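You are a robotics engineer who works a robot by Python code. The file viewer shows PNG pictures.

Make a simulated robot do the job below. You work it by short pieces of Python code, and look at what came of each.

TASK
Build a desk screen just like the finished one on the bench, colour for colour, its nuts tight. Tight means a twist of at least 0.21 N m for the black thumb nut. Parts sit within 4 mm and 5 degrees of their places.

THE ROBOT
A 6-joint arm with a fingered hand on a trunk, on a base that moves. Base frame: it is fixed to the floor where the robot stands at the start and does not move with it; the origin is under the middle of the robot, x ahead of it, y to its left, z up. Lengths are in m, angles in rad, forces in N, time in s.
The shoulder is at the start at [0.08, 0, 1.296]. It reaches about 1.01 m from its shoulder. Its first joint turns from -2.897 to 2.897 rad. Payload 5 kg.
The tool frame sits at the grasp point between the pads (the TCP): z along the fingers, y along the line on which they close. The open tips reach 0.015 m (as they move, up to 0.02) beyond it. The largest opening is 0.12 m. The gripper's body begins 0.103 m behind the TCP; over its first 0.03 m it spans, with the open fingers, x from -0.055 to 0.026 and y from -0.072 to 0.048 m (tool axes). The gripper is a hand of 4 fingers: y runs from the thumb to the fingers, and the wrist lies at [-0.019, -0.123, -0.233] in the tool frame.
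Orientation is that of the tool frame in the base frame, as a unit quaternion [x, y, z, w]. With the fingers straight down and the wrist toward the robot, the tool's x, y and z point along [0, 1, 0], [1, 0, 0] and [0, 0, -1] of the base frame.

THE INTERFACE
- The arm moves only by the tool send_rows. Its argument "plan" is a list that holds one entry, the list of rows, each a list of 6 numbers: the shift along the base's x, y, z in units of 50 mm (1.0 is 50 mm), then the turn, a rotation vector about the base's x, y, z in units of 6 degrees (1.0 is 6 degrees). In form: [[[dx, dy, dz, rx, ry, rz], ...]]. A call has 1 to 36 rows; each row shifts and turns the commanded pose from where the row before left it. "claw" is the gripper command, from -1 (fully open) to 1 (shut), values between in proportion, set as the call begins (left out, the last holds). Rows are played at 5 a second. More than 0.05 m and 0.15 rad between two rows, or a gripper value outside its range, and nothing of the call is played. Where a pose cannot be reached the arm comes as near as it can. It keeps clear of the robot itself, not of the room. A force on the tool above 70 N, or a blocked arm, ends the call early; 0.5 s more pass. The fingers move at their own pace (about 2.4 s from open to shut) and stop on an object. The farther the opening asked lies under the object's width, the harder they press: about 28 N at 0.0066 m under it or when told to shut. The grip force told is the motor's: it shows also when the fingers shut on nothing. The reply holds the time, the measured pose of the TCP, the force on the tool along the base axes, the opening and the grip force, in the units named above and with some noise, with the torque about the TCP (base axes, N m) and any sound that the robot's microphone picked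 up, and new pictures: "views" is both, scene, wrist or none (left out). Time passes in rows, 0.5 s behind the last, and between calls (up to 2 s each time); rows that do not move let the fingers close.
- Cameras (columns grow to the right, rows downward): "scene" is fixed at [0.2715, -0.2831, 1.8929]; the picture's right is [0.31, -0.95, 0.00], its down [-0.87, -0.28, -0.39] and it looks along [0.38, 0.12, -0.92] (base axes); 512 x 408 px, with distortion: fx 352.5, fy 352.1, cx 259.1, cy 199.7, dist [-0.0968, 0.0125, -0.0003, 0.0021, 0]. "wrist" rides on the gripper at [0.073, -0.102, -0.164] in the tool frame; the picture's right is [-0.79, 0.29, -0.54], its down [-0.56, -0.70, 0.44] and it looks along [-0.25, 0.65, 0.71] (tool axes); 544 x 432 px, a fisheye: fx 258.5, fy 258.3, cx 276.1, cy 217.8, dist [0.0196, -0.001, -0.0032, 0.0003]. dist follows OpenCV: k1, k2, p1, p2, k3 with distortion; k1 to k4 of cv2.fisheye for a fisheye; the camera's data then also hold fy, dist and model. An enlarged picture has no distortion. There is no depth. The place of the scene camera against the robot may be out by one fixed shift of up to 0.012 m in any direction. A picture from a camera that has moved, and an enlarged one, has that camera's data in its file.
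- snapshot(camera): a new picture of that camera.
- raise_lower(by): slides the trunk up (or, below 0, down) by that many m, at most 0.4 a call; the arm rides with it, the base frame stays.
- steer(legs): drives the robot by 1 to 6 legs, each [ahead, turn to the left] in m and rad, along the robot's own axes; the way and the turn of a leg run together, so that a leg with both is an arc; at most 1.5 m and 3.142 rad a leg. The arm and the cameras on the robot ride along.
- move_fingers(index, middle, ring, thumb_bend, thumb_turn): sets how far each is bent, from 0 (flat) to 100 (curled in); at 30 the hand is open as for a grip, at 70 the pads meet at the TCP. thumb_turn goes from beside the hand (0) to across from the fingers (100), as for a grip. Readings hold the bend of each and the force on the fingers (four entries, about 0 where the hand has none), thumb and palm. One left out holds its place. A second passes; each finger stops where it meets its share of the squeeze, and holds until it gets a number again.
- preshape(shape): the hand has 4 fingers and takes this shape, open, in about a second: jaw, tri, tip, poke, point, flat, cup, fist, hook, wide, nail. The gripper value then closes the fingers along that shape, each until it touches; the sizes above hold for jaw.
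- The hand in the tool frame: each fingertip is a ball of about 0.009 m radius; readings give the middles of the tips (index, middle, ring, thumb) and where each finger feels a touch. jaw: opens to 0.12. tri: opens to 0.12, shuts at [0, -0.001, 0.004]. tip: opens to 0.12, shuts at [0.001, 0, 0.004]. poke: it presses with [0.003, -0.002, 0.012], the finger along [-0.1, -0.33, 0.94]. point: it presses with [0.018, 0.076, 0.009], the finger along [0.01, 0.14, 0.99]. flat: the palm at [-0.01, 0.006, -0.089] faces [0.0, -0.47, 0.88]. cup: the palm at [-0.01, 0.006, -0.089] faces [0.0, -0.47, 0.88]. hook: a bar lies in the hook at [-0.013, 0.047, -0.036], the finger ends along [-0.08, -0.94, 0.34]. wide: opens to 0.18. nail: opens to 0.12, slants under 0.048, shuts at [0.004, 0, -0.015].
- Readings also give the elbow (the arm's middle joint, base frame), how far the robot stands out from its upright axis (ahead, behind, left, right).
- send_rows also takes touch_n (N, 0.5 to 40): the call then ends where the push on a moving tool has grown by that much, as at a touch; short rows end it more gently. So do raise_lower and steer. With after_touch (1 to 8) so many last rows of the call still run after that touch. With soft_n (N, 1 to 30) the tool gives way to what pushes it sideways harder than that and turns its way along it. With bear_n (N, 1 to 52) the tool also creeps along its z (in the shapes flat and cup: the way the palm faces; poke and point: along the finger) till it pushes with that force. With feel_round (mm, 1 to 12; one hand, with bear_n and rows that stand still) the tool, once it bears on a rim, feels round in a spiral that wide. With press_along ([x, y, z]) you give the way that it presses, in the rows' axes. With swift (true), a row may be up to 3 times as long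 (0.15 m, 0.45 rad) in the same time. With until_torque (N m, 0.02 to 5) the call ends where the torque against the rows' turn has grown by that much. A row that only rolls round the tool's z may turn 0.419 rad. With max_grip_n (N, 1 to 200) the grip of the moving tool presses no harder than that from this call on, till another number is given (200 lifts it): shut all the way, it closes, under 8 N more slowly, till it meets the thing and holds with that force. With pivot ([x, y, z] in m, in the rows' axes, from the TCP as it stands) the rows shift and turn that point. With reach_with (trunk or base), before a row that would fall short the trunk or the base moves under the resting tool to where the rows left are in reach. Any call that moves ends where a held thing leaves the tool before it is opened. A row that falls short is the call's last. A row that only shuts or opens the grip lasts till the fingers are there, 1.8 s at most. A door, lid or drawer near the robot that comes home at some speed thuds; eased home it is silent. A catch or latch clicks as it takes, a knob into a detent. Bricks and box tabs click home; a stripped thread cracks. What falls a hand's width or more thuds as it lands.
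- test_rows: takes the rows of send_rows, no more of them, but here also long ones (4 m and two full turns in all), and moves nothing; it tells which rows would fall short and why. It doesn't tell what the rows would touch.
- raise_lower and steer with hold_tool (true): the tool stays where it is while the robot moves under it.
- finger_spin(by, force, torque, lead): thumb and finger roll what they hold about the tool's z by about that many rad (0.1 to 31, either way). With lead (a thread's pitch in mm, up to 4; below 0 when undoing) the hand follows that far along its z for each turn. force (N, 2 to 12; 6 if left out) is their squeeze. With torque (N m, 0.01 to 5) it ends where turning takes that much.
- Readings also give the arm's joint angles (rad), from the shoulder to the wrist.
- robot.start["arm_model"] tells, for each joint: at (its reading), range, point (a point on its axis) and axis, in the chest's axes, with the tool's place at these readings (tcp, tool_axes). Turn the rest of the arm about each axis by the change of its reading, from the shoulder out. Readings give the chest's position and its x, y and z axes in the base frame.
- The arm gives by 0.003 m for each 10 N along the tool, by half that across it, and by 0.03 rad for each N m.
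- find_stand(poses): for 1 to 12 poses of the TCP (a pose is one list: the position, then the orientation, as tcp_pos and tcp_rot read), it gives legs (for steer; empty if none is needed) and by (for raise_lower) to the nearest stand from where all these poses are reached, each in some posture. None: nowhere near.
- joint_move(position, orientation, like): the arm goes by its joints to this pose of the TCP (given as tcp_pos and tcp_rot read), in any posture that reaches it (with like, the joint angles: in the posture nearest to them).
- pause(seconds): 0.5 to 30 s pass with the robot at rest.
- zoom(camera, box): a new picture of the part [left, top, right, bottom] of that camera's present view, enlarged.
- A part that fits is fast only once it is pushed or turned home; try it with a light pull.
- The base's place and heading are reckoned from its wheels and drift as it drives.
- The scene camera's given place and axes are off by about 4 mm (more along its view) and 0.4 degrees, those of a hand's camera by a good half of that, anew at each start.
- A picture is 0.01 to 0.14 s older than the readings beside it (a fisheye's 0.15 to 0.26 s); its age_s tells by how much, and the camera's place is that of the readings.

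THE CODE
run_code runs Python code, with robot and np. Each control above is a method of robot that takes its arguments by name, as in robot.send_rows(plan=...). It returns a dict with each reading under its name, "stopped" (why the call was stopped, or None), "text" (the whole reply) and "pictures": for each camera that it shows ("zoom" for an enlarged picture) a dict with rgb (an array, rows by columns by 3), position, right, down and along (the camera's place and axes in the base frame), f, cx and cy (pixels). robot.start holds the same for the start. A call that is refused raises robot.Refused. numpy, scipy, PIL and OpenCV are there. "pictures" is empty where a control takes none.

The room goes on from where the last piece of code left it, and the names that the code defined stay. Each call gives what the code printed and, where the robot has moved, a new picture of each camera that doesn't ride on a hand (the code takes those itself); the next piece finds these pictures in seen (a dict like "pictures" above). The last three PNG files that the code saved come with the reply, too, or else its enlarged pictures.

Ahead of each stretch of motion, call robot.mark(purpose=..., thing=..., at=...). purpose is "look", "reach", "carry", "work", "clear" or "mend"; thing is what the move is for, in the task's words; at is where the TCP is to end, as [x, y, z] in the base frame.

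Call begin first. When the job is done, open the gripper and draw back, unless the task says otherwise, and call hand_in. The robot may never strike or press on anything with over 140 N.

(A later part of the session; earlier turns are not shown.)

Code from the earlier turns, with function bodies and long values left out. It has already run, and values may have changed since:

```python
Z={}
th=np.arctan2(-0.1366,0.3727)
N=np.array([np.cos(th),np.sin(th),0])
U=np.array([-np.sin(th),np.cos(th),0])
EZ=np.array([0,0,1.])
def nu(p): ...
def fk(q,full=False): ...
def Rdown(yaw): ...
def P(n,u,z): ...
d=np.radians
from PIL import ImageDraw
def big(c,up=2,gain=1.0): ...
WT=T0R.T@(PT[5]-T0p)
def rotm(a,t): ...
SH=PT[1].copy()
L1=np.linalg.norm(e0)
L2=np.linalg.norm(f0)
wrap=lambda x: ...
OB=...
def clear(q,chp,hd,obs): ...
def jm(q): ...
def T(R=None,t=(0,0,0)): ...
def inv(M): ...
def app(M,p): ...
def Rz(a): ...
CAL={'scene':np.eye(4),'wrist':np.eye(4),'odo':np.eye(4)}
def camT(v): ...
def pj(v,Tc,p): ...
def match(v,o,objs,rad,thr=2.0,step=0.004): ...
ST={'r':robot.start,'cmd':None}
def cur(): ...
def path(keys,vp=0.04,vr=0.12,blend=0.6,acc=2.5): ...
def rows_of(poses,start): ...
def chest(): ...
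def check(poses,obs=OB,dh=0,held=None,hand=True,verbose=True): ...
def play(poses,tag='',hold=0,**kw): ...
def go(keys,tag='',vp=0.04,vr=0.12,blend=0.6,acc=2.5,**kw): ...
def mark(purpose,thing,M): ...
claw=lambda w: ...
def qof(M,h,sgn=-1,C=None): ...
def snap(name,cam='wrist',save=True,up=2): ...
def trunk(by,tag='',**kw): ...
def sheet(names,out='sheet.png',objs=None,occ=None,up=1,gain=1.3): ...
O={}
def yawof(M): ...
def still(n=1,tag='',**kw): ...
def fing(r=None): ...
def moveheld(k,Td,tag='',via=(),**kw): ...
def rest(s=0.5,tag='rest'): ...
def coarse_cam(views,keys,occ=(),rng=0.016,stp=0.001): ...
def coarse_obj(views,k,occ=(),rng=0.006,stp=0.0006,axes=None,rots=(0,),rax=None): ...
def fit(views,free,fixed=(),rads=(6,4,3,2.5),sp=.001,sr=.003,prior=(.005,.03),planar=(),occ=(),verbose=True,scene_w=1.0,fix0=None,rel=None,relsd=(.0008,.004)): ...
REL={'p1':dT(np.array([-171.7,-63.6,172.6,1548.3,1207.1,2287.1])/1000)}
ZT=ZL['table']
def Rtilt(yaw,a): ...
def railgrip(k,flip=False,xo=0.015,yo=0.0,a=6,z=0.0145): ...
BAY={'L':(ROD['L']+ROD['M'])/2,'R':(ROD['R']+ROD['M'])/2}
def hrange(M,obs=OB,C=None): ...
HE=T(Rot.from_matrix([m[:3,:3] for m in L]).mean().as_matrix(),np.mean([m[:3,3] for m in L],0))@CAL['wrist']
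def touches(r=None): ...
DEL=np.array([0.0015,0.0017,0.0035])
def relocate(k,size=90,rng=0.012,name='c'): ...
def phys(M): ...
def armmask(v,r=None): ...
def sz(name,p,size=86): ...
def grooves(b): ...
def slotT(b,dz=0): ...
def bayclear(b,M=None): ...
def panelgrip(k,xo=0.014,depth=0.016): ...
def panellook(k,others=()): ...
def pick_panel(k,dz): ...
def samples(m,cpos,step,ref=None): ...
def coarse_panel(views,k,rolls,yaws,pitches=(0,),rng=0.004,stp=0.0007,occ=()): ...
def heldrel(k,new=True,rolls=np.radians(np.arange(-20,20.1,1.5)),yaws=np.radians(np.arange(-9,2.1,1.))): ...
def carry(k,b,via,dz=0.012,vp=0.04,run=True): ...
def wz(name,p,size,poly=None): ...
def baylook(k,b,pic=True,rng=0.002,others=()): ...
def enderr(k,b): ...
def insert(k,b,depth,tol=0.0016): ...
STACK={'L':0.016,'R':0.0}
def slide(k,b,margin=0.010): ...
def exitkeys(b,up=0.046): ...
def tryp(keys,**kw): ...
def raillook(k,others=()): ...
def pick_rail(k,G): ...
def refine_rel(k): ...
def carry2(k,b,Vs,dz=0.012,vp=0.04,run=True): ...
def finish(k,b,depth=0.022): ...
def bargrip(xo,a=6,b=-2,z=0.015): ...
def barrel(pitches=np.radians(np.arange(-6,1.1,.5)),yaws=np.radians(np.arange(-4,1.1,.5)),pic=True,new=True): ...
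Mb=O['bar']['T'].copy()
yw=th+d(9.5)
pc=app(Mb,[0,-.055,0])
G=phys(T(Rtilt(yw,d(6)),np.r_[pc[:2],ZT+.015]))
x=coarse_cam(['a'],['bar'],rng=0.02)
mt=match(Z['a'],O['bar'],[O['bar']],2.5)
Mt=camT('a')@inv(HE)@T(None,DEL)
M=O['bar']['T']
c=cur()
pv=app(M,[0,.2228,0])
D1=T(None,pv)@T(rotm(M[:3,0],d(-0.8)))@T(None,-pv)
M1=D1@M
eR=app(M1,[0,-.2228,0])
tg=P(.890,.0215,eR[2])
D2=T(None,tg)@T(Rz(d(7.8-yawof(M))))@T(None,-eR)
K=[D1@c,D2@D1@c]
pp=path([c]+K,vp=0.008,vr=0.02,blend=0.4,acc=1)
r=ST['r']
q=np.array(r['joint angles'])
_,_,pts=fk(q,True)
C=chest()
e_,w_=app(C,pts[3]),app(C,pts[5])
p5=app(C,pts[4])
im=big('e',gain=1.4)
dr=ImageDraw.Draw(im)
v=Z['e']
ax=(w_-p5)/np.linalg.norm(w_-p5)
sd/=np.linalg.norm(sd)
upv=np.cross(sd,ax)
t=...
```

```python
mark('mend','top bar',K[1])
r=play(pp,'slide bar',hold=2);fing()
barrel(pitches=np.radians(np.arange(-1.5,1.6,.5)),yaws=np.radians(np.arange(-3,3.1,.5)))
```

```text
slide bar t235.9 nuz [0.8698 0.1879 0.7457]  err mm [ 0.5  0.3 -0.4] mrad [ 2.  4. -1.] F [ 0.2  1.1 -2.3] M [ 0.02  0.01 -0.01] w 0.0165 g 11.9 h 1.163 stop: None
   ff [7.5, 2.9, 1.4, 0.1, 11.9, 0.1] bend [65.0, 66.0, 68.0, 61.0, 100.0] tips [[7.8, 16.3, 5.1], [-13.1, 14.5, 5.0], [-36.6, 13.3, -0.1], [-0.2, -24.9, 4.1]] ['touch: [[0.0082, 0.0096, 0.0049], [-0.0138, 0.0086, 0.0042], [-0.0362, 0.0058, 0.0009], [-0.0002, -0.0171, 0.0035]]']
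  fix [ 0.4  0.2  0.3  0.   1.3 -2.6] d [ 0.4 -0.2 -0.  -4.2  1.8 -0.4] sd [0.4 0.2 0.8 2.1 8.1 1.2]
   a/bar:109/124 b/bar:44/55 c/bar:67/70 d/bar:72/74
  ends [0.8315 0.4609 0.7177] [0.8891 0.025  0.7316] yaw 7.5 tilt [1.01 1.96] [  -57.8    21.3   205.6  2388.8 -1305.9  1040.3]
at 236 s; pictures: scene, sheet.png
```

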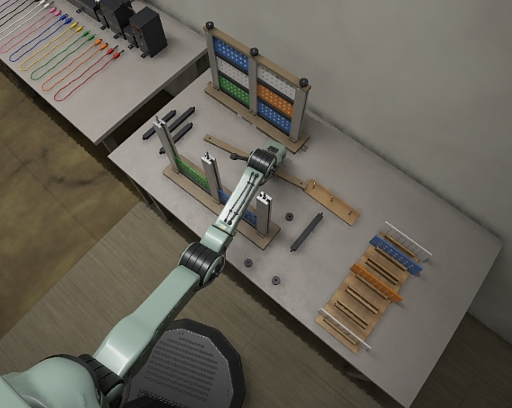

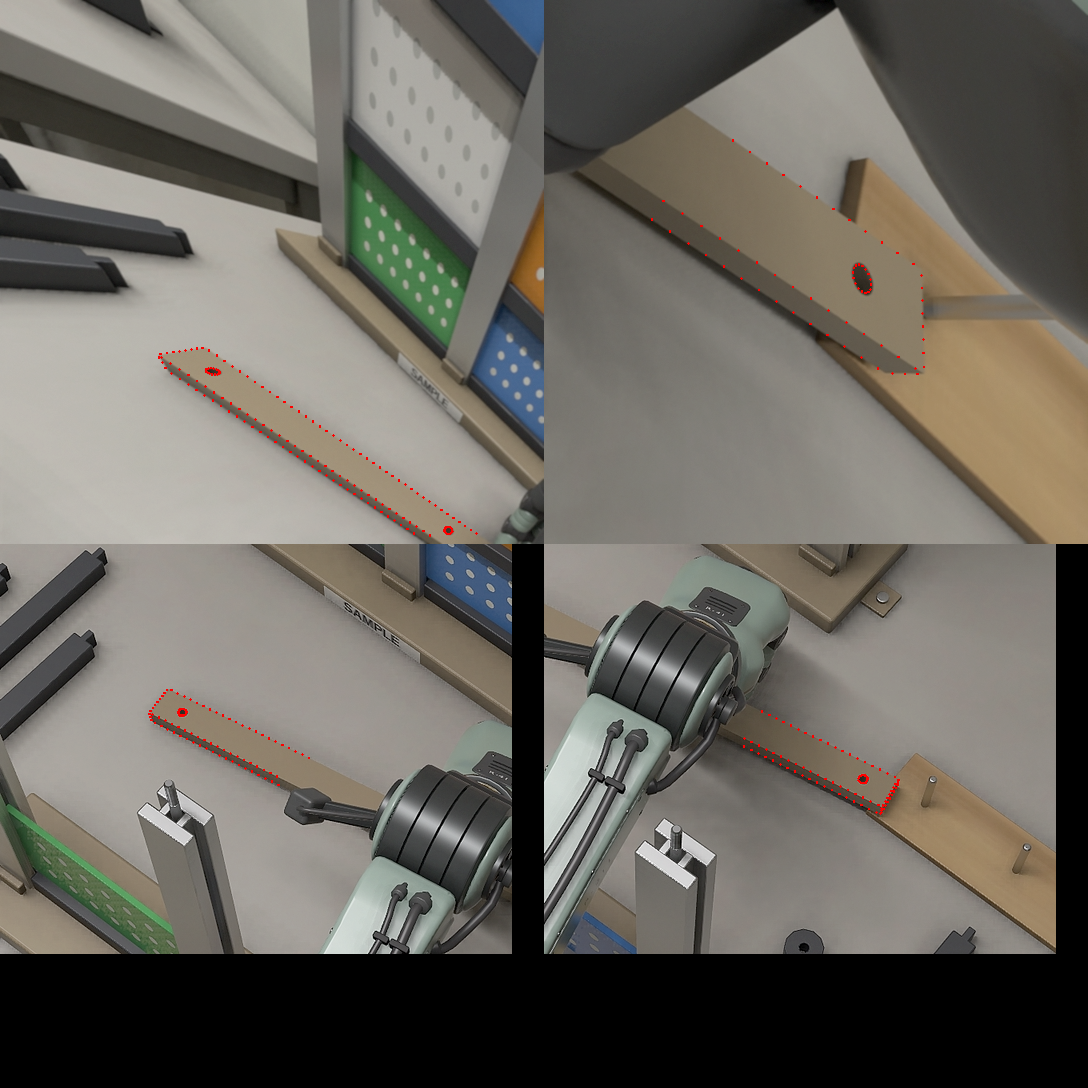

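```python
M=O['bar']['T'];c=cur();pv=app(M,[0,.2228,0]);D1=T(None,pv)@T(rotm(M[:3,0],d(0.95)))@T(None,-pv)
r=go([D1@c],'set',vp=0.003,acc=1);O['bar']['T']=M=D1@M
still(1,'open',claw=claw(0.05))
yw=np.arctan2(M[1,0],M[0,0])+d(4.5);pc=app(M,[0,.003,0]);G=phys(T(Rtilt(yw,d(5.5)),np.r_[pc[:2],ZT+.015]));print(clear(qof(G,1.162),np.r_[chest()[:2,3],1.162],0,OB))
mark('mend','top bar',G)
r=go([T(None,EZ*.007)@G],'along',vp=0.02,acc=1)
r=go([T(None,-EZ*.002)@G],'down',vp=0.003,acc=1,touch_n=3);fing()
ST['wv']=snap('v',save=False);wz('a',app(M,[0,.08,.01]),170);wz('b',app(M,[0,-.17,.01]),110);sz('c',app(M,[0,.13,.01]),100);sz('d',app(M,[0,-.15,.01]),100)
O['bar']['c']=np.array([0,0,.006]);coarse_obj(['c','d'],'bar',rng=0.006,stp=0.0007,axes=(N,U),rots=np.radians(np.arange(-2,2.1,.4)))
x=coarse_cam(['a','b'],['bar']);fit(['a','b','c','d'],['bar'],[],fix0=x,prior=(.001,.005),occ=['p1','p2','p3']);M=O['bar']['T']
Mt=camT('a')@inv(HE)@T(None,DEL);t=app(inv(Mt)@M,[0,0,.006])*1000;print('middle in tool',t.round(1),'ends',nu(app(M,[0,.2228,0])),nu(app(M,[0,-.2228,0])))
sheet(['a','b','d'],objs=[O['bar']])
```

```text
set t236.8 nuz [0.8685 0.1874 0.7416]  err mm [-0.8  0.2  0.2] mrad [-2. -0. -1.] F [-0.2 -0.2  0. ] M [ 0.02 -0.   -0.01] w 0.0181 g 11.9 h 1.163 stop: None
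open t238.4 nuz [0.8685 0.1873 0.7417]  err mm [-0.8  0.2  0.3] mrad [-2. -0. -1.] F [-0.3  0.5  0.3] M [-0.02 -0.02  0.01] w 0.0481 g 0.0 h 1.163 stop: None
(np.float64(0.012550902087038275), 'pM')
along t239.6 nuz [0.8582 0.243  0.7422]  err mm [-0.3 -0.7 -0.2] mrad [ 3. -2. -4.] F [-0.2  0.3  0.9] M [ 0.01 -0.02 -0.02] w 0.0483 g 0.1 h 1.163 stop: None
down t241.1 nuz [0.8591 0.2433 0.7371]  F [-0.6 -0.9  0.3] M [-0.01 -0.04 -0.03] w 0.0493 g 0.1 h 1.163 stop: stopped in row 4: the force on the tool changed by as much as was asked; the commanded pose now lies on the row's line, as far along as the tool got
   ff [0.1, 0.6, 0.0, 0.0, 0.0, 0.1] bend [53.0, 53.0, 53.0, 54.0, 100.0] tips [[7.1, 34.5, 4.7], [-13.9, 34.7, 4.0], [-35.1, 35.2, 0.9], [0.0, -35.5, 3.3]] ['touch: [-, [-0.0192, 0.0322, 0.015], -, -]']
  fix [ 0.3  0.7  1.  -2.4  1.4 -1. ] d [ 0.1  0.3  0.4 -2.4 -3.7  0.3] sd [0.3 0.2 0.6 2.  4.1 1.1]
   a/bar:55/72 b/bar:60/65 c/bar:66/67 d/bar:91/96
middle in tool [-1.2 -3.2  4. ] ends [0.8308 0.4636 0.7175] [0.8891 0.0219 0.7253]
at 241 s; pictures: scene, sheet.png
```

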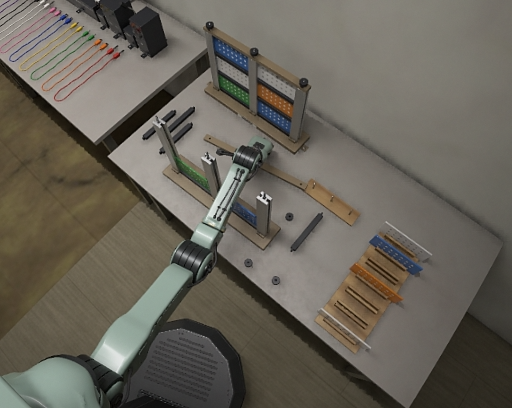

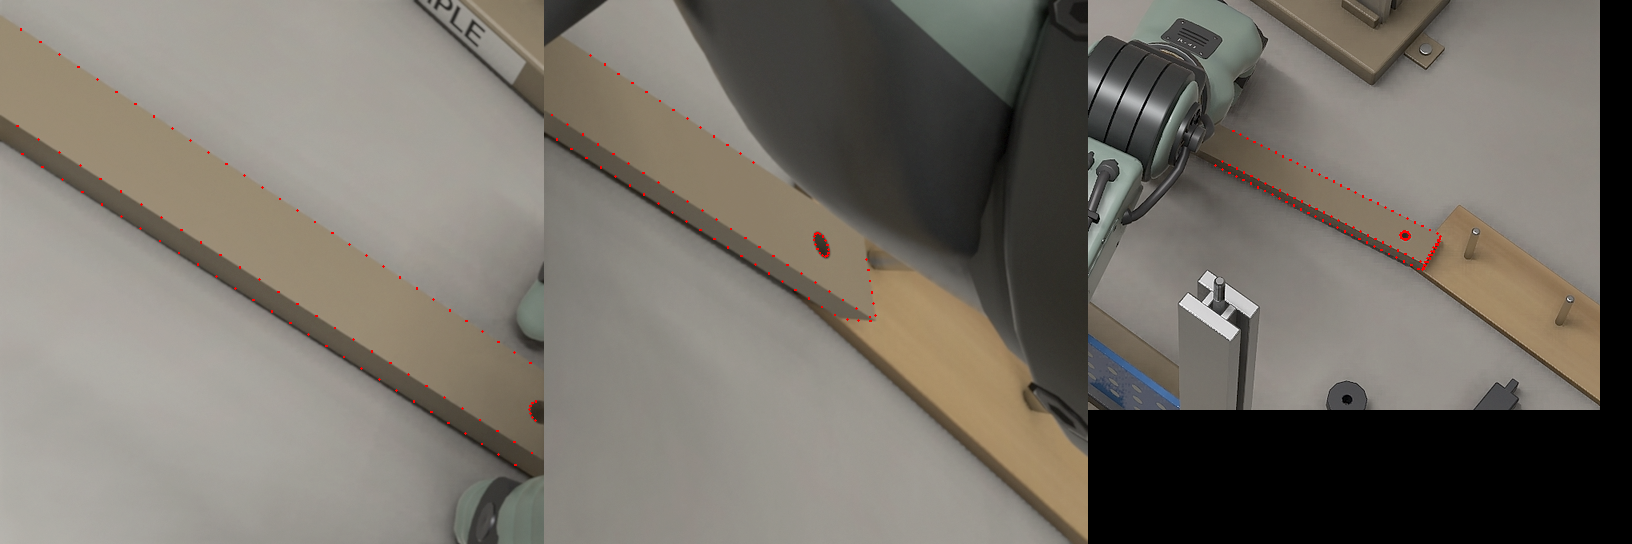

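```python
REL['bar']=inv(camT('a'))@M
r=still(3,'grip',claw=1.0,max_grip_n=22);fing()
mark('carry','top bar',P(.62,-.2,.752))
r=trunk(0.03,'lift');rest();fing()
barrel(pitches=np.radians(np.arange(-3,3.1,.5)),yaws=np.radians(np.arange(-3,3.1,.5)))
```

```text
grip t243.0 nuz [0.8592 0.2434 0.7374]  F [ 0.7 -0.1  1.6] M [-0.02 -0.01  0.09] w 0.0171 g 21.6 h 1.163 stop: None
   ff [12.0, 5.9, 4.3, 0.1, 22.0, 0.0] bend [65.0, 65.0, 67.0, 62.0, 100.0] tips [[7.7, 17.8, 4.9], [-13.9, 16.2, 5.1], [-36.2, 13.9, 1.0], [0.1, -22.8, 4.1]] ['touch: [[0.0075, 0.0106, 0.0058], [-0.0134, 0.0091, 0.0048], [-0.0363, 0.0072, 0.0009], [0.0005, -0.0155, 0.0037]]']
lift t244.0 nuz [0.8596 0.2436 0.7651]  F [ 0.4 -0.2 -2.4] M [-0.   -0.02 -0.03] w 0.0163 g 22.0 h 1.1897 stop: None
rest t244.5 nuz [0.8594 0.2436 0.7654]  F [-0.7 -0.7 -1.7] M [0.   0.   0.02] w 0.0163 g 22.3 h 1.1897 stop: None
   ff [13.1, 5.5, 3.6, 0.0, 22.1, 0.1] bend [65.0, 66.0, 68.0, 62.0, 100.0] tips [[7.7, 17.8, 4.9], [-14.7, 14.9, 4.9], [-36.2, 11.2, 1.8], [1.7, -22.8, 3.4]] ['touch: [[0.0096, 0.011, 0.005], [-0.0128, 0.0079, 0.0042], [-0.035, 0.0049, 0.0009], [0.0002, -0.0159, 0.004]]']
  fix [ 1.4  0.4  1.4 -1.9  5.  -1.9] d [  1.1  -2.3  -0.5  -7.  -15.3  -1.8] sd [0.4 0.3 0.7 2.5 6.1 1.3]
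   a/bar:89/94 b/bar:68/72 c/bar:66/66 d/bar:92/95
  ends [0.8375 0.4616 0.7448] [0.8763 0.0236 0.7591] yaw 5.0 tilt [0.23 1.9 ] [   -9.5    52.2   211.4  2383.5 -1273.4   984.8]
at 245 s; pictures: scene, sheet.png
```

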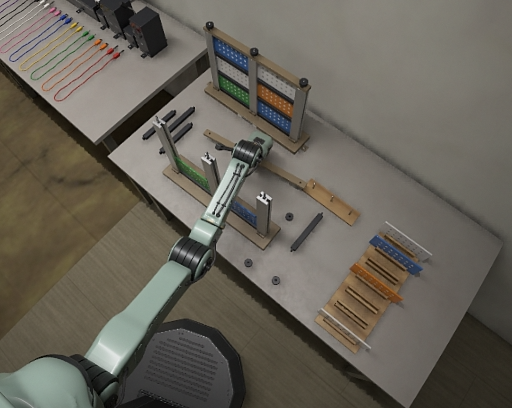

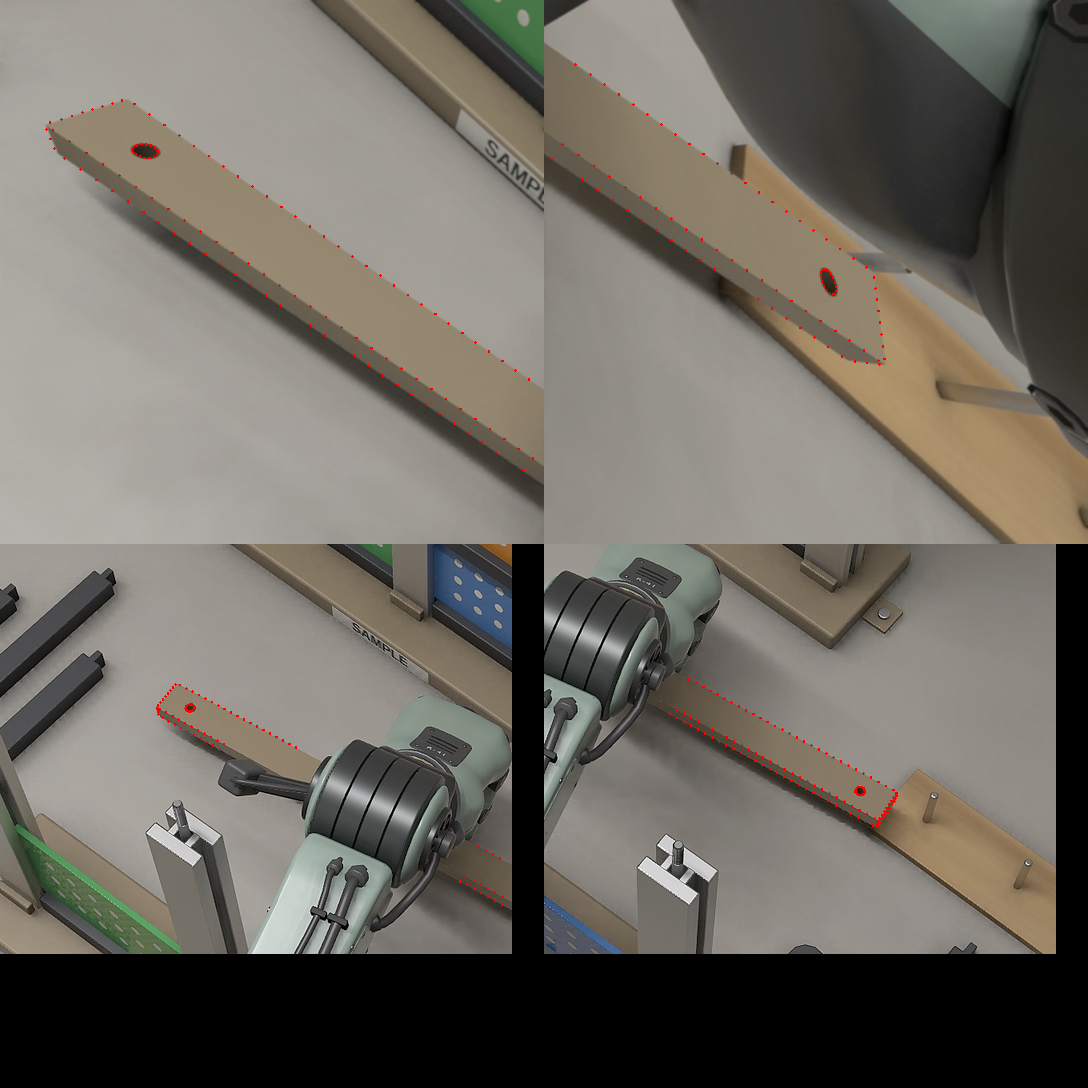

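```python
r=trunk(0.17,'up');fing();O['bar']['T'][2,3]+=0.17
M=O['bar']['T'];c=cur();Hd=inv(M)@c
RB0=Rz(th)@rotm([1,0,0],d(-0.8))
Td=T(RB0,P(.6205,-.2035,M[2,3]));Vs=[T(Rz(th+d(3)),P(.83,0.0,M[2,3]+.005)),T(RB0,P(.77,-.265,M[2,3])),T(RB0,P(.61,-.262,M[2,3]))]
held=[(app(inv(Hd),[0,y,.006]),.014) for y in np.linspace(-.215,.215,12)]
pp=path([c]+[V@Hd for V in Vs]+[Td@Hd],vp=0.03,blend=0.5);check(pp,held=held)
print(robot.test_rows(plan=[rows_of(pp,c)])['text'][:100])
check([T(None,-EZ*.16)@pp[-1]],dh=-.16,held=held);
```

```text
up t247.1 nuz [0.8588 0.2445 0.9331]  F [ 0.4 -1.9 -2.4] M [ 0.03  0.05 -0.01] w 0.0162 g 22.3 h 1.3622 stop: None
   ff [12.9, 5.7, 4.1, 0.0, 22.8, 0.0] bend [65.0, 66.0, 68.0, 62.0, 100.0] tips [[7.7, 17.8, 4.9], [-14.7, 14.9, 4.9], [-36.0, 13.2, 0.7], [1.7, -22.8, 3.4]] ['touch: [[0.0093, 0.0106, 0.0044], [-0.0143, 0.0071, 0.0053], [-0.0349, 0.0061, 0.0011], [0.0, -0.016, 0.0037]]']
27 rows; clear {'rR': (39, 5), 'h:rR': (30, 26), 'h:pR': (13, 26)} max dq [0.05 0.07 0.   0.14 0.03 0.07 0.04] q6 -1.66 -1.11 end q [ 0.95  0.45  0.    1.69  0.49 -1.66 -0.52]
every row is in reach
fingertips at the last pose, as now bent (base frame): [[0.533, -0.4, 0.933], 
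1 rows; clear {'h:table': (31, 0), 'rack': (51, 0), 'h:rack': (-14, 0), 'h:rR': (30, 0), 'h:pR': (13, 0), 'h:base': (16, 0), 'h:panR': (45, 0)} max dq  q6 -1.66 -1.66 end q [ 0.95  0.45  0.    1.69  0.49 -1.66 -0.52]
at 247 s; pictures: scene
```

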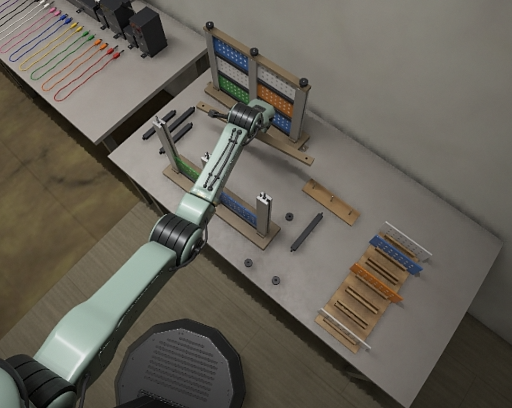

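```python
Vs=[T(Rz(th+d(3)),P(.83,0.0,M[2,3]+.005)),T(RB0,P(.76,-.245,M[2,3])),T(RB0,P(.63,-.24,M[2,3]))];Td=T(RB0,P(.618,-.205,M[2,3]))
pp=path([c]+[V@Hd for V in Vs]+[Td@Hd],vp=0.03,blend=0.5);check(pp[:-3],held=held)
mark('carry','top bar',P(.62,-.2,.757))
moveheld('bar',Td,'round',via=Vs,vp=0.03,blend=0.5)
r=trunk(-(M[2,3]-0.76),'down');rest();fing()
barrel(pitches=np.radians(np.arange(-2,2.1,.5)),yaws=np.radians(np.arange(-2,2.1,.5)))
```

```text
21 rows; clear {'rR': (40, 5), 'h:rR': (51, 20), 'h:pR': (36, 20)} max dq [0.05 0.07 0.   0.14 0.03 0.07 0.04] q6 -1.6 -1.11 end q [ 0.97  0.56  0.    1.5   0.5  -1.6  -0.57]
round t252.4 nuz [ 0.6206 -0.2049  0.9351]  err mm [ 0.7 -1.4  2. ] mrad [-1.  2. -0.] F [-0.5 -0.3 -2. ] M [ 0.02 -0.02  0.  ] w 0.0163 g 22.9 h 1.362 stop: None
down t254.8 nuz [ 0.6203 -0.2049  0.7744]  err mm [ 0.3 -1.4  3.2] mrad [-1.  2. -0.] F [-0.4  0.4 -1.6] M [-0.01 -0.    0.02] w 0.0166 g 22.2 h 1.2019 stop: None
rest t255.3 nuz [ 0.6205 -0.2049  0.7739]  err mm [ 0.5 -1.4  2.7] mrad [-1.  2. -0.] F [-0.5 -1.  -2.3] M [-0.03 -0.03  0.  ] w 0.0166 g 21.8 h 1.2019 stop: None
   ff [13.5, 4.8, 4.6, 0.0, 22.9, 0.0] bend [65.0, 66.0, 68.0, 62.0, 100.0] tips [[7.7, 17.8, 4.9], [-15.7, 14.2, 4.1], [-36.2, 11.7, -0.6], [-0.5, -23.3, 4.4]] ['touch: [[0.0081, 0.0103, 0.005], [-0.014, 0.0081, 0.0053], [-0.0358, 0.0061, -0.0004], [-0.001, -0.0156, 0.0039]]']
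  fix [-0.1  1.2 -0.1 -2.6  0.2  0.2] d [-0.8 -1.3 -0.7  3.9 -0.8 -0.2] sd [0.2 0.2 0.7 4.3 6.4 1.1]
   a/bar:88/94 b/bar:67/72 c/bar:92/98 d/bar:64/66
  ends [0.617  0.0135 0.7531] [ 0.6187 -0.4263  0.7636] yaw 0.2 tilt [0.14 1.37] [   -8.1    53.    211.5  2375.9 -1278.4   971.3]
at 255 s; pictures: scene, sheet.png
```

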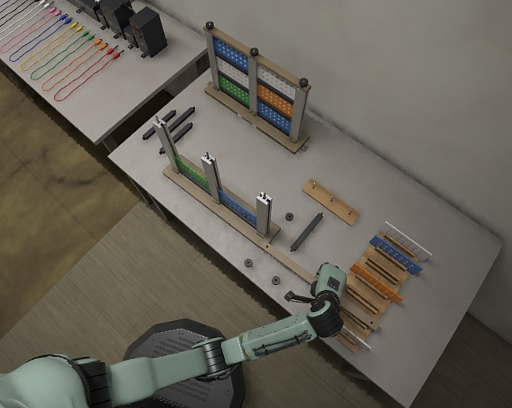

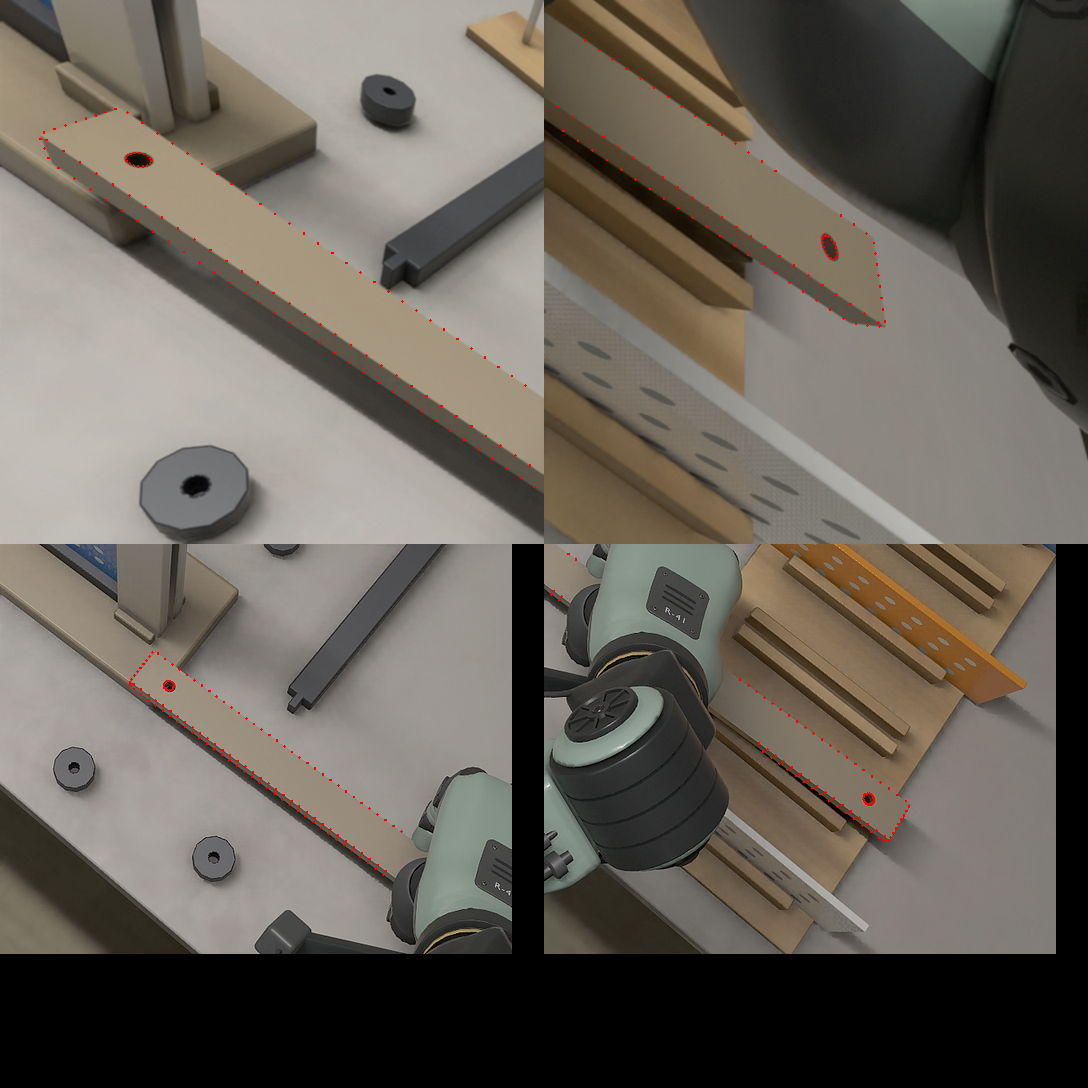

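```python
M=O['bar']['T'];Tb=T(Rz(th-d(0.65))@rotm([1,0,0],d(-1.05)),P(.6178,-.2015,0.7395))
r=moveheld('bar',T(None,-EZ*.004)@Tb,'set',via=[T(None,EZ*.008)@Tb],vp=0.004,blend=0.3,acc=1,touch_n=3);fing()
print(O['bar']['T'][2,3])
OB['bar']=([.603,-.425,.7],[.634,.022,.753]);OB['rack']=([.53,-.45,.7],[.92,-.257,.804])
OB2={k:v for k,v in OB.items()};OB2['panL']=([.649,.26,.7],[.669,.425,.945]);OB2['panR']=([.649,.06,.7],[.669,.225,.85])
def CH(sn,su,hd): 
    h=th+d(hd);return T(Rz(h),P(sn,su,0)-0.08*np.array([np.cos(h),np.sin(h),0]))
def mflip(k): return abs(wrap(np.arctan2(O[k]['T'][1,0],O[k]['T'][0,0])-(th-np.pi/2)))>1
tests=[(k,phys(railgrip(k,mflip(k),xo=0.012,z=.0155)),OB2) for k in('L3','L2','L1')]+[('w2',panelgrip('w2'),OB)]
for b in'LR':tests+=[(b+'top',T(Rtilt(th+d(7),d(6)),np.r_[BAY[b][:2],1.07]+U*.008),OB)]
tests+=[('Lptop',T(Rdown(th+d(5)),np.r_[BAY['L'][:2],1.125]+U*.012),OB),('Lfront',T(Rdown(th+d(5)),P(.55,.35,.97)),OB),('Rfront',T(Rdown(th+d(5)),P(.55,.15,.91)),OB)]
for st in[(.28,.33,15),(.25,.30,20),(.22,.33,20)]:
    print(st,'   ',' '.join('%.3f'%h for h in np.arange(1.12,1.57,0.04)))
    for nm,M_,ob in tests:print('%18s'%nm,hrange(M_,ob,CH(*st)))
```

```text
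set t257.1 nuz [ 0.62   -0.2     0.7584]  F [-0.9  0.6 -1.5] M [-0.02 -0.01 -0.02] w 0.0151 g 21.5 h 1.2018 stop: stopped in row 6: the force on the tool changed by as much as was asked; the commanded pose now lies on the row's line, as far along as the tool got
   ff [13.1, 5.2, 3.2, 0.0, 21.6, 0.0] bend [64.0, 66.0, 68.0, 63.0, 100.0] tips [[7.0, 16.9, 4.0], [-13.5, 15.9, 4.5], [-36.1, 12.8, 0.0], [-0.5, -23.3, 4.4]] ['touch: [[0.0087, 0.0116, 0.0049], [-0.0142, 0.0091, 0.0045], [-0.0347, 0.0066, 0.0004], [-0.0015, -0.0162, 0.0044]]']
0.7455484000051386
(0.28, 0.33, 15)     1.120 1.160 1.200 1.240 1.280 1.320 1.360 1.400 1.440 1.480 1.520 1.560
                L3   --    --    --    --    --     69    69    70    76   --    --    --  
                L2   --    --    --    --     68    70   --    --    --    --    --    --  
                L1   --    --    --    --    100   100   100   --    --    --    --    --  
                w2    82    82    82    82    82   --    --    --    --    --    --    --  
              Ltop   --    --    --    --    --    --    --    --    --    101    79    57 
              Rtop   --    --    --    --    --    --    --    --    --    113   108   105 
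             Lptop   --    --    --    --    --    --    --    --    --    --    104    84 
            Lfront   --    --    --    --    --    --    --    --    --    -42   -42   -42 
            Rfront   --    --    --    --    --    --     89    80    74    71    69    69 
(0.25, 0.3, 20)     1.120 1.160 1.200 1.240 1.280 1.320 1.360 1.400 1.440 1.480 1.520 1.560
                L3   --    --    --    --    --     67    68    76   --    --    --    --  
                L2   --    --     66    66   --    --    --    --    --    --    --    --  
                L1   --    --    --    100   100   --    --    --    --    --    --    --  
                w2    82    82    82    82    82    82    82   --    --    --    --    --  
              Ltop   --    --    --    --    --    --    --    --    114   108   100    83 
              Rtop   --    --    --    --    --    --    --    --    --    114   110   106 
             Lptop   --    --    --    --    --    --    --    --    --    124   112   103 
            Lfront   --    --    --    --    --    --    --    --    --    -42   -42   -42 
            Rfront   --    --    --    --    --     98    85    75    68    63    61    61 
(0.22, 0.33, 20)     1.120 1.160 1.200 1.240 1.280 1.320 1.360 1.400 1.440 1.480 1.520 1.560
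                L3   --    --    --    --     80    80    81   --    --    --    --    --  
                L2   --    --     82    82   --    --    --    --    --    --    --    --  
                L1   --    --    --    100   100   --    --    --    --    --    --    --  
                w2    82    82    82    82   --    --    --    --    --    --    --    --  
              Ltop   --    --    --    --    --    --    --    --    114   114   108   102 
              Rtop   --    --    --    --    --    --    --    --    114   114   114   112 
             Lptop   --    --    --    --    --    --    --    --    --    129   119   110 
            Lfront   --    --    --    --    --    --    --    --     13    -6   -17   -23 
            Rfront   --    --    --    --    --    103   100    94    87    82    79    79
at 257 s; pictures: scene
```

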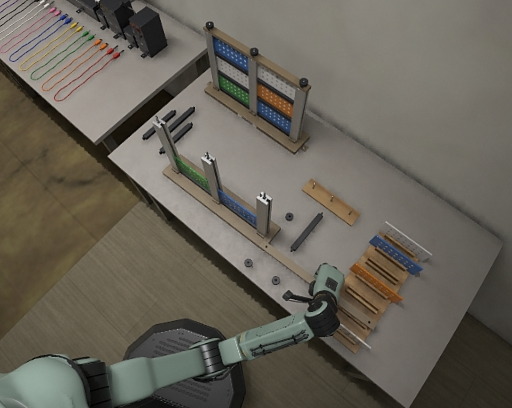

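```python
import inspect
names=[k for k,v in globals().items() if callable(v) and getattr(v,'__module__',None) in (None,'__main__','builtins',globals().get('__name__')) and hasattr(v,'__code__')]
out=barrel()
print(out)
print(O['bar']['T'], nu(app(O['bar']['T'],np.array(O['bar']['c']))))
```

```text
  fix [ 0.1  0.9  0.9  0.9 -1.8 -5.6] d [-0.  -0.3 -1.3 -1.5 12.5  4. ] sd [0.2 0.3 0.7 4.4 6.5 1.1]
   a/bar:89/94 b/bar:59/69 c/bar:85/98 d/bar:62/70
  ends [0.6184 0.0175 0.7416] [ 0.6186 -0.4224  0.7487] yaw 0.0 tilt [0.38 0.92] [   -7.     53.5   211.5  2364.1 -1283.6   986.6]
None
[[ 0.9391  0.3436  0.0117  0.511 ]
 [-0.3437  0.939   0.0129 -0.4029]
 [-0.0066 -0.0161  0.9998  0.7451]
 [ 0.      0.      0.      1.    ]] [ 0.6185 -0.2023  0.7511]
at 257 s; pictures: sheet.png
```

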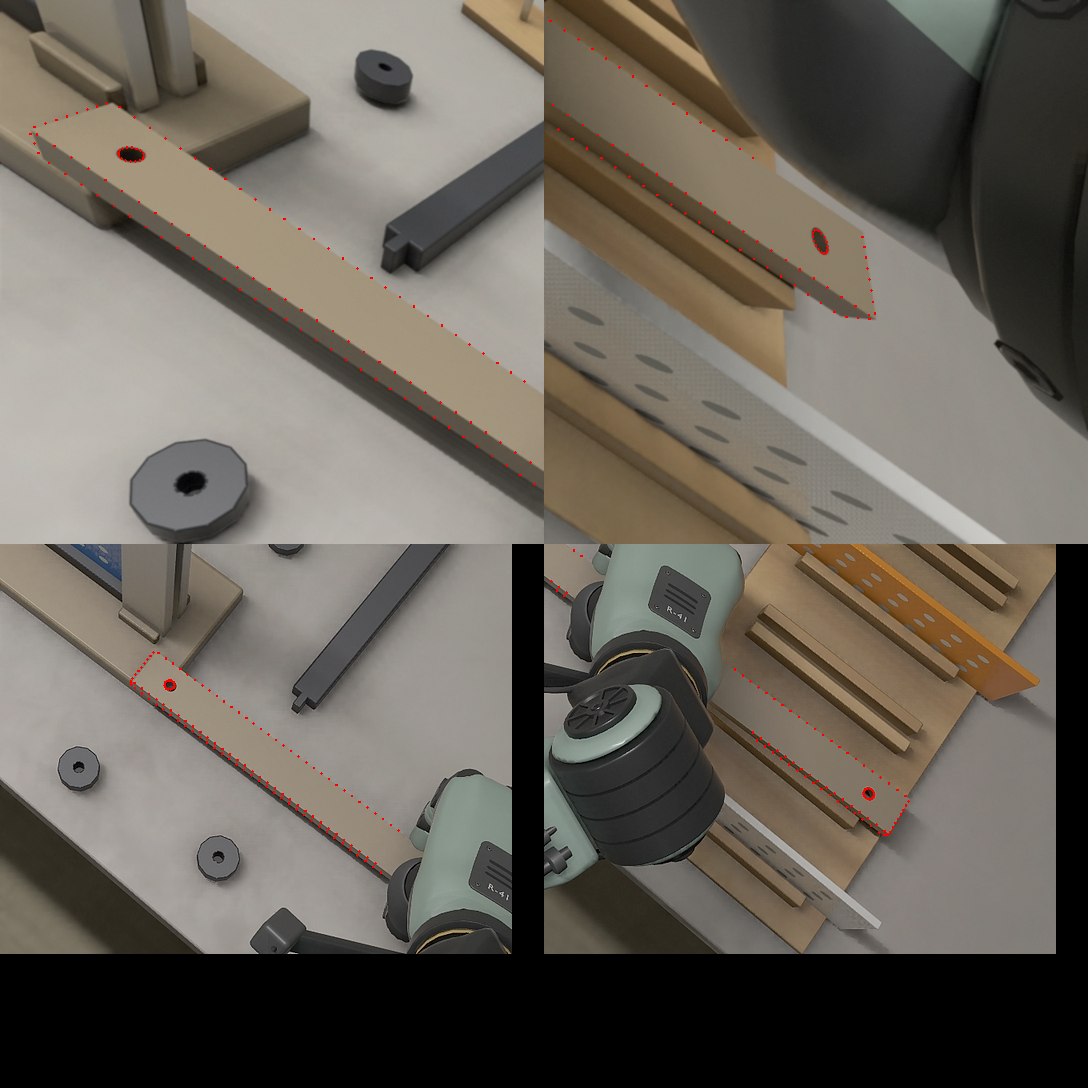

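```python
print(CAL, STACK, DEL)
for k in O: print(k,O[k]['kind'],nu(O[k]['T'][:3,3]),round(float(yawof(O[k]['T'])),1))
print(OB);print(OB2)
```

```text
{'scene': array([[ 1.    , -0.0009,  0.0003,  0.0051],
       [ 0.0009,  1.    , -0.0024,  0.0057],
       [-0.0003,  0.0024,  1.    , -0.0025],
       [ 0.    ,  0.    ,  0.    ,  1.    ]]), 'wrist': array([[ 1.    , -0.0002, -0.0034,  0.0004],
       [ 0.0002,  1.    , -0.0002, -0.0011],
       [ 0.0034,  0.0002,  1.    , -0.0011],
       [ 0.    ,  0.    ,  0.    ,  1.    ]]), 'odo': array([[1., 0., 0., 0.],
       [0., 1., 0., 0.],
       [0., 0., 1., 0.],
       [0., 0., 0., 1.]])} {'L': 0.096, 'R': 0.096} [0.0015 0.0017 0.004 ]
base base [0.6591 0.2431 0.7166] -0.1
bar bar [ 0.6185 -0.2024  0.7451] 0.0
L1 rail [0.7614 0.6508 0.7166] -92.7
L2 rail [0.821  0.5981 0.7166] -91.9
L3 rail [0.7562 0.5511 0.7166] -91.9
F rail [0.6592 0.3437 0.7353] -0.7
R1 rail [ 0.7546 -0.0762  0.7166] -92.0
R2 rail [0.6589 0.143  0.7353] 0.3
w1 panel [ 0.9133 -0.3597  0.7242] -2.1
b1 panel [ 0.853  -0.3579  0.7242] -2.1
g panel [0.6595 0.3442 0.7513] -0.7
o panel [ 0.7326 -0.3536  0.7242] -2.0
b2 panel [0.6589 0.143  0.7513] 0.4
w2 panel [ 0.552  -0.3469  0.7242] -2.1
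p1 post [0.6606 0.4449 0.7353] 0.0
p2 post [0.6582 0.2434 0.7353] 0.5
p3 post [0.6593 0.0427 0.7353] -0.5
n1 nut [0.761  0.0047 0.7166] -35.6
n2 nut [0.5422 0.0161 0.7166] -177.2
n3 nut [ 0.5518 -0.0915  0.7166] 49.6
tmp post [0.9069 0.0022 0.7234] -1.9
{'table': ([0.5, -0.66, 0.6], [1.2, 0.72, 0.72]), 'sample': ([1.0, 0.14, 0.7], [1.08, 0.62, 1.07]), 'rack': ([0.53, -0.45, 0.7], [0.92, -0.257, 0.804]), 'rL': ([0.656, 0.44, 0.7], [0.662, 0.446, 1.06]), 'rM': ([0.656, 0.24, 0.7], [0.662, 0.246, 1.06]), 'rR': ([0.655, 0.039, 0.7], [0.661, 0.045, 1.06]), 'pL': ([0.646, 0.425, 0.7], [0.672, 0.461, 1.025]), 'pM': ([0.646, 0.225, 0.7], [0.672, 0.261, 1.025]), 'pR': ([0.645, 0.024, 0.7], [0.671, 0.06, 1.025]), 'base': ([0.609, 0.002, 0.7], [0.709, 0.483, 0.7353]), 'panR': ([0.655, 0.06, 0.7], [0.662, 0.225, 0.835]), 'panL': ([0.655, 0.26, 0.7], [0.662, 0.425, 0.835]), 'bar': ([0.603, -0.425, 0.7], [0.634, 0.022, 0.753])}
{'table': ([0.5, -0.66, 0.6], [1.2, 0.72, 0.72]), 'sample': ([1.0, 0.14, 0.7], [1.08, 0.62, 1.07]), 'rack': ([0.53, -0.45, 0.7], [0.92, -0.257, 0.804]), 'rL': ([0.656, 0.44, 0.7], [0.662, 0.446, 1.06]), 'rM': ([0.656, 0.24, 0.7], [0.662, 0.246, 1.06]), 'rR': ([0.655, 0.039, 0.7], [0.661, 0.045, 1.06]), 'pL': ([0.646, 0.425, 0.7], [0.672, 0.461, 1.025]), 'pM': ([0.646, 0.225, 0.7], [0.672, 0.261, 1.025]), 'pR': ([0.645, 0.024, 0.7], [0.671, 0.06, 1.025]), 'base': ([0.609, 0.002, 0.7], [0.709, 0.483, 0.7353]), 'panR': ([0.649, 0.06, 0.7], [0.669, 0.225, 0.85]), 'panL': ([0.649, 0.26, 0.7], [0.669, 0.425, 0.945]), 'bar': ([0.603, -0.425, 0.7], [0.634, 0.022, 0.753])}
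at 257 s; pictures: none, as the robot has not moved
```

```python
c=cur();tg=T(None,-EZ*0.009)@c
mark('carry','top bar',T(None,-EZ*0.006)@c)
r=go([tg],'set down',vp=0.003,acc=1,touch_n=3);fing()
print('went',(c[2,3]-cur()[2,3])*1000)
r=rest();barrel(pitches=np.radians(np.arange(-2,2.1,.5)),yaws=np.radians(np.arange(-1,1.1,.5)))
```

```text
set down t258.1 nuz [ 0.6198 -0.1997  0.7585]  F [ 0.2  0.1 -1.2] M [-0.01 -0.03 -0.01] w 0.015 g 21.9 h 1.2018 stop: stopped in row 3: the force on the tool changed by as much as was asked; the commanded pose now lies on the row's line, as far along as the tool got
   ff [13.1, 5.3, 3.3, 0.0, 21.5, 0.0] bend [65.0, 66.0, 67.0, 63.0, 100.0] tips [[7.0, 16.9, 4.0], [-13.5, 15.9, 4.5], [-36.1, 12.8, 0.0], [-0.5, -23.3, 4.4]] ['touch: [[0.0082, 0.0108, 0.0056], [-0.014, 0.0089, 0.005], [-0.0353, 0.0067, 0.0001], [-0.0008, -0.0156, 0.0037]]']
went -0.09999999999998899
rest t258.6 nuz [ 0.6199 -0.1997  0.7584]  F [-0.3  0.3 -0.8] M [-0.02 -0.01  0.03] w 0.015 g 21.7 h 1.2019 stop: None
  fix [ 0.2  0.7  0.9 -1.6  1.1  1.2] d [ 0.4 -0.8 -1.2 -2.9 -5.9 -2. ] sd [0.2 0.3 0.7 4.6 6.6 1.2]
   a/bar:89/94 b/bar:56/65 c/bar:84/98 d/bar:65/68
  ends [0.6159 0.0178 0.741 ] [ 0.6207 -0.4221  0.7486] yaw 0.6 tilt [0.03 0.99] [   -7.7    53.4   211.8  2360.1 -1309.4   983. ]
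at 259 s; pictures: scene, sheet.png
```

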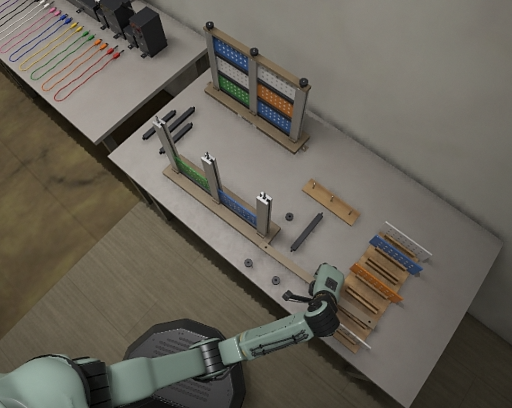

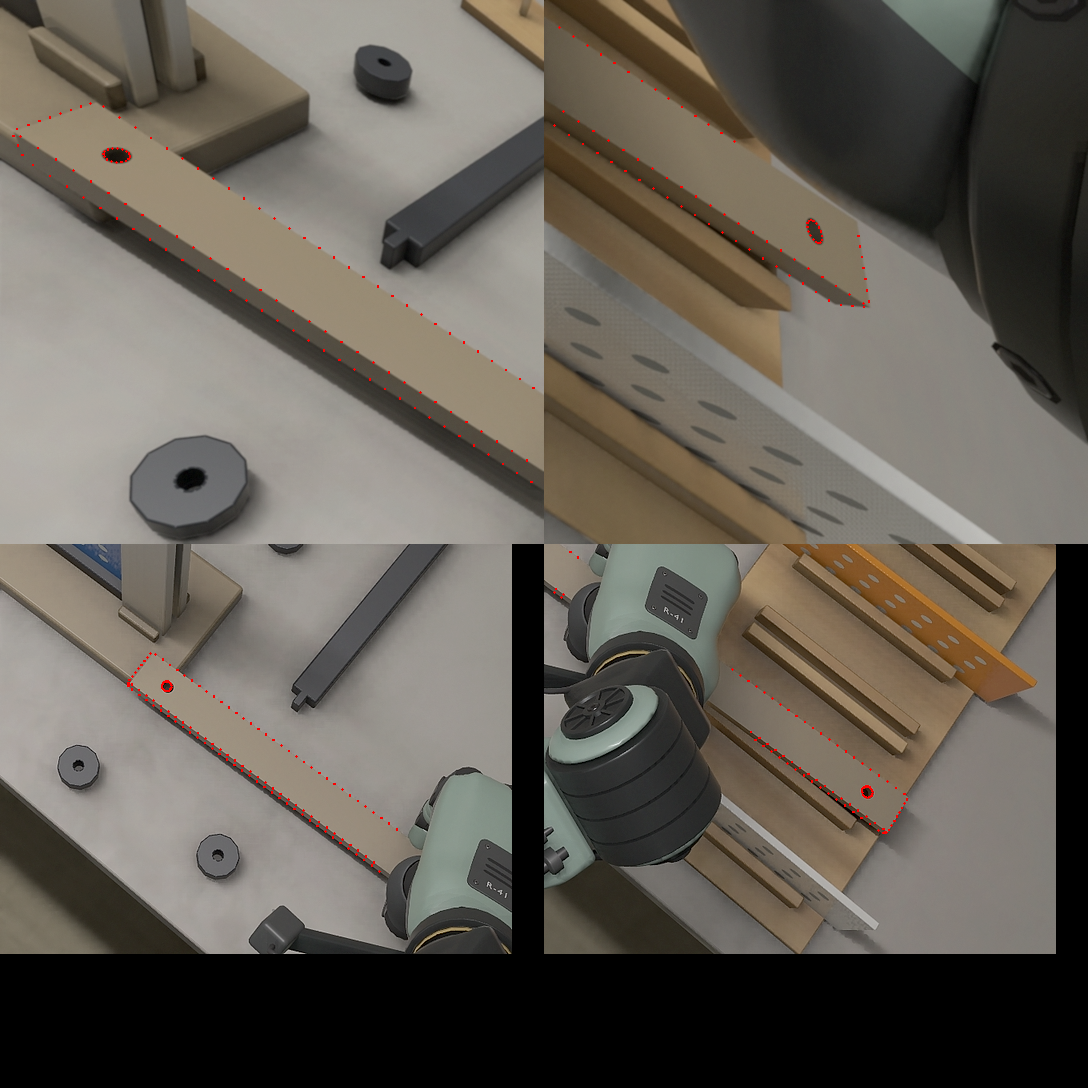

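```python
print('h:  ',''.join(' %4.2f '%h for h in np.arange(1.12,1.57,0.04)))
for flip in (False,True):
    G=phys(railgrip('R1',flip,xo=0.012,z=.0155));print('R1',flip,round(float(np.degrees(wrap(np.arctan2(G[1,1],G[0,1])-th)))),hrange(G), qof(G,1.2))
for k in ('o','w2','b1','w1'):
    G=panelgrip(k);print(k,hrange(G),qof(G,1.2))
print(L1,L2,SH,WT)
```

```text
h:    1.12  1.16  1.20  1.24  1.28  1.32  1.36  1.40  1.44  1.48  1.52  1.56 
R1 False -92   -52   -52   -52   -52   -52   -52   --    --    --    --    --    --   [ 0.317   0.7627  0.      1.0185 -0.6577 -1.6966  1.5617]
R1 True 88   --    --    --    --    --    --    --    --    --    --    --    --   None
o    80    80    80    80    80    80    80   --    --    --    --    --   [ 0.976   0.816   0.      1.1046  0.3481 -1.373  -0.5618]
w2    82    82    82    82    82    82    82    82    82    82    82    82  [ 1.1718  0.4743  0.      1.7433  0.4437 -1.7123 -0.606 ]
b1   --    --    --    --    --    --    --    --    --    --    --    --   None
w1   --    --    --    --    --    --    --    --    --    --    --    --   None
0.4089888140279634 0.3420157013939565 [ 0.0799 -0.0001  0.0001] [-0.0195 -0.1229 -0.233 ]
at 259 s; pictures: none, as the robot has not moved
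```

```python
HS=np.arange(1.12,1.561,0.01)
def okh(M,C,obs=OB,cl=0.005,mj=0.05):
    hd=np.arctan2(C[1,0],C[0,0]);out=[]
    for h in HS:
        q=qof(M,h,C=C)
        if q is None or jm(q)<mj or q[3]<0.75:continue
        if clear(q,np.r_[C[:2,3],h],hd,obs)[0]>cl:out.append(h)
    return (round(out[0],2),round(out[-1],2)) if out else None
def baypose(b,z,yaw=6): return T(Rtilt(th+d(yaw),d(6)),np.r_[BAY[b][:2],z]-U*0.012*0)
PS={k:phys(railgrip(k,mflip(k),xo=0.012,z=.0155)) for k in('L3','L2','L1')}
PS['w2']=panelgrip('w2');PS['Lr']=baypose('L',1.055);PS['Rr']=baypose('R',1.055);PS['Lp']=T(Rdown(th+d(6)),np.r_[BAY['L'][:2],1.11])
print(BAY)
for sn,su,hd in[(.28,.33,15),(.26,.33,15),(.26,.36,15),(.28,.36,15),(.30,.33,15),(.28,.30,15),(.28,.33,20),(.27,.35,10),(.29,.38,10)]:
    C=CH(sn,su,hd);print((sn,su,hd),{k:okh(M,C) for k,M in PS.items()})
```

```text
{'L': array([0.737 , 0.0952, 0.7166]), 'R': array([ 0.6673, -0.0928,  0.7166])}
(0.28, 0.33, 15) {'L3': (np.float64(1.33), np.float64(1.41)), 'L2': (np.float64(1.26), np.float64(1.29)), 'L1': (np.float64(1.29), np.float64(1.3)), 'w2': (np.float64(1.12), np.float64(1.23)), 'Lr': (np.float64(1.45), np.float64(1.56)), 'Rr': (np.float64(1.46), np.float64(1.56)), 'Lp': (np.float64(1.52), np.float64(1.56))}
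(0.26, 0.33, 15) {'L3': (np.float64(1.31), np.float64(1.39)), 'L2': (np.float64(1.23), np.float64(1.25)), 'L1': (np.float64(1.27), np.float64(1.28)), 'w2': (np.float64(1.12), np.float64(1.21)), 'Lr': (np.float64(1.42), np.float64(1.56)), 'Rr': (np.float64(1.45), np.float64(1.56)), 'Lp': (np.float64(1.48), np.float64(1.56))}
(0.26, 0.36, 15) {'L3': (np.float64(1.31), np.float64(1.41)), 'L2': (np.float64(1.25), np.float64(1.29)), 'L1': (np.float64(1.29), np.float64(1.32)), 'w2': None, 'Lr': (np.float64(1.43), np.float64(1.56)), 'Rr': (np.float64(1.45), np.float64(1.56)), 'Lp': (np.float64(1.48), np.float64(1.56))}
(0.28, 0.36, 15) {'L3': (np.float64(1.33), np.float64(1.43)), 'L2': (np.float64(1.27), np.float64(1.32)), 'L1': (np.float64(1.31), np.float64(1.34)), 'w2': None, 'Lr': (np.float64(1.44), np.float64(1.56)), 'Rr': (np.float64(1.46), np.float64(1.56)), 'Lp': (np.float64(1.51), np.float64(1.56))}
(0.3, 0.33, 15) {'L3': (np.float64(1.34), np.float64(1.43)), 'L2': (np.float64(1.28), np.float64(1.32)), 'L1': (np.float64(1.31), np.float64(1.33)), 'w2': (np.float64(1.12), np.float64(1.24)), 'Lr': (np.float64(1.48), np.float64(1.56)), 'Rr': (np.float64(1.46), np.float64(1.56)), 'Lp': (np.float64(1.54), np.float64(1.56))}
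(0.28, 0.3, 15) {'L3': (np.float64(1.32), np.float64(1.39)), 'L2': (np.float64(1.24), np.float64(1.25)), 'L1': None, 'w2': (np.float64(1.12), np.float64(1.31)), 'Lr': (np.float64(1.46), np.float64(1.56)), 'Rr': (np.float64(1.45), np.float64(1.56)), 'Lp': (np.float64(1.52), np.float64(1.56))}
(0.28, 0.33, 20) {'L3': (np.float64(1.33), np.float64(1.41)), 'L2': (np.float64(1.26), np.float64(1.29)), 'L1': (np.float64(1.29), np.float64(1.3)), 'w2': (np.float64(1.12), np.float64(1.23)), 'Lr': (np.float64(1.45), np.float64(1.56)), 'Rr': (np.float64(1.46), np.float64(1.56)), 'Lp': (np.float64(1.52), np.float64(1.56))}
(0.27, 0.35, 10) {'L3': (np.float64(1.32), np.float64(1.42)), 'L2': (np.float64(1.25), np.float64(1.3)), 'L1': (np.float64(1.29), np.float64(1.32)), 'w2': (np.float64(1.12), np.float64(1.13)), 'Lr': (np.float64(1.43), np.float64(1.56)), 'Rr': (np.float64(1.45), np.float64(1.56)), 'Lp': (np.float64(1.5), np.float64(1.56))}
(0.29, 0.38, 10) {'L3': (np.float64(1.33), np.float64(1.46)), 'L2': (np.float64(1.28), np.float64(1.35)), 'L1': (np.float64(1.32), np.float64(1.37)), 'w2': None, 'Lr': (np.float64(1.45), np.float64(1.56)), 'Rr': (np.float64(1.46), np.float64(1.56)), 'Lp': (np.float64(1.52), np.float64(1.56))}
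at 259 s; pictures: none, as the robot has not moved
```

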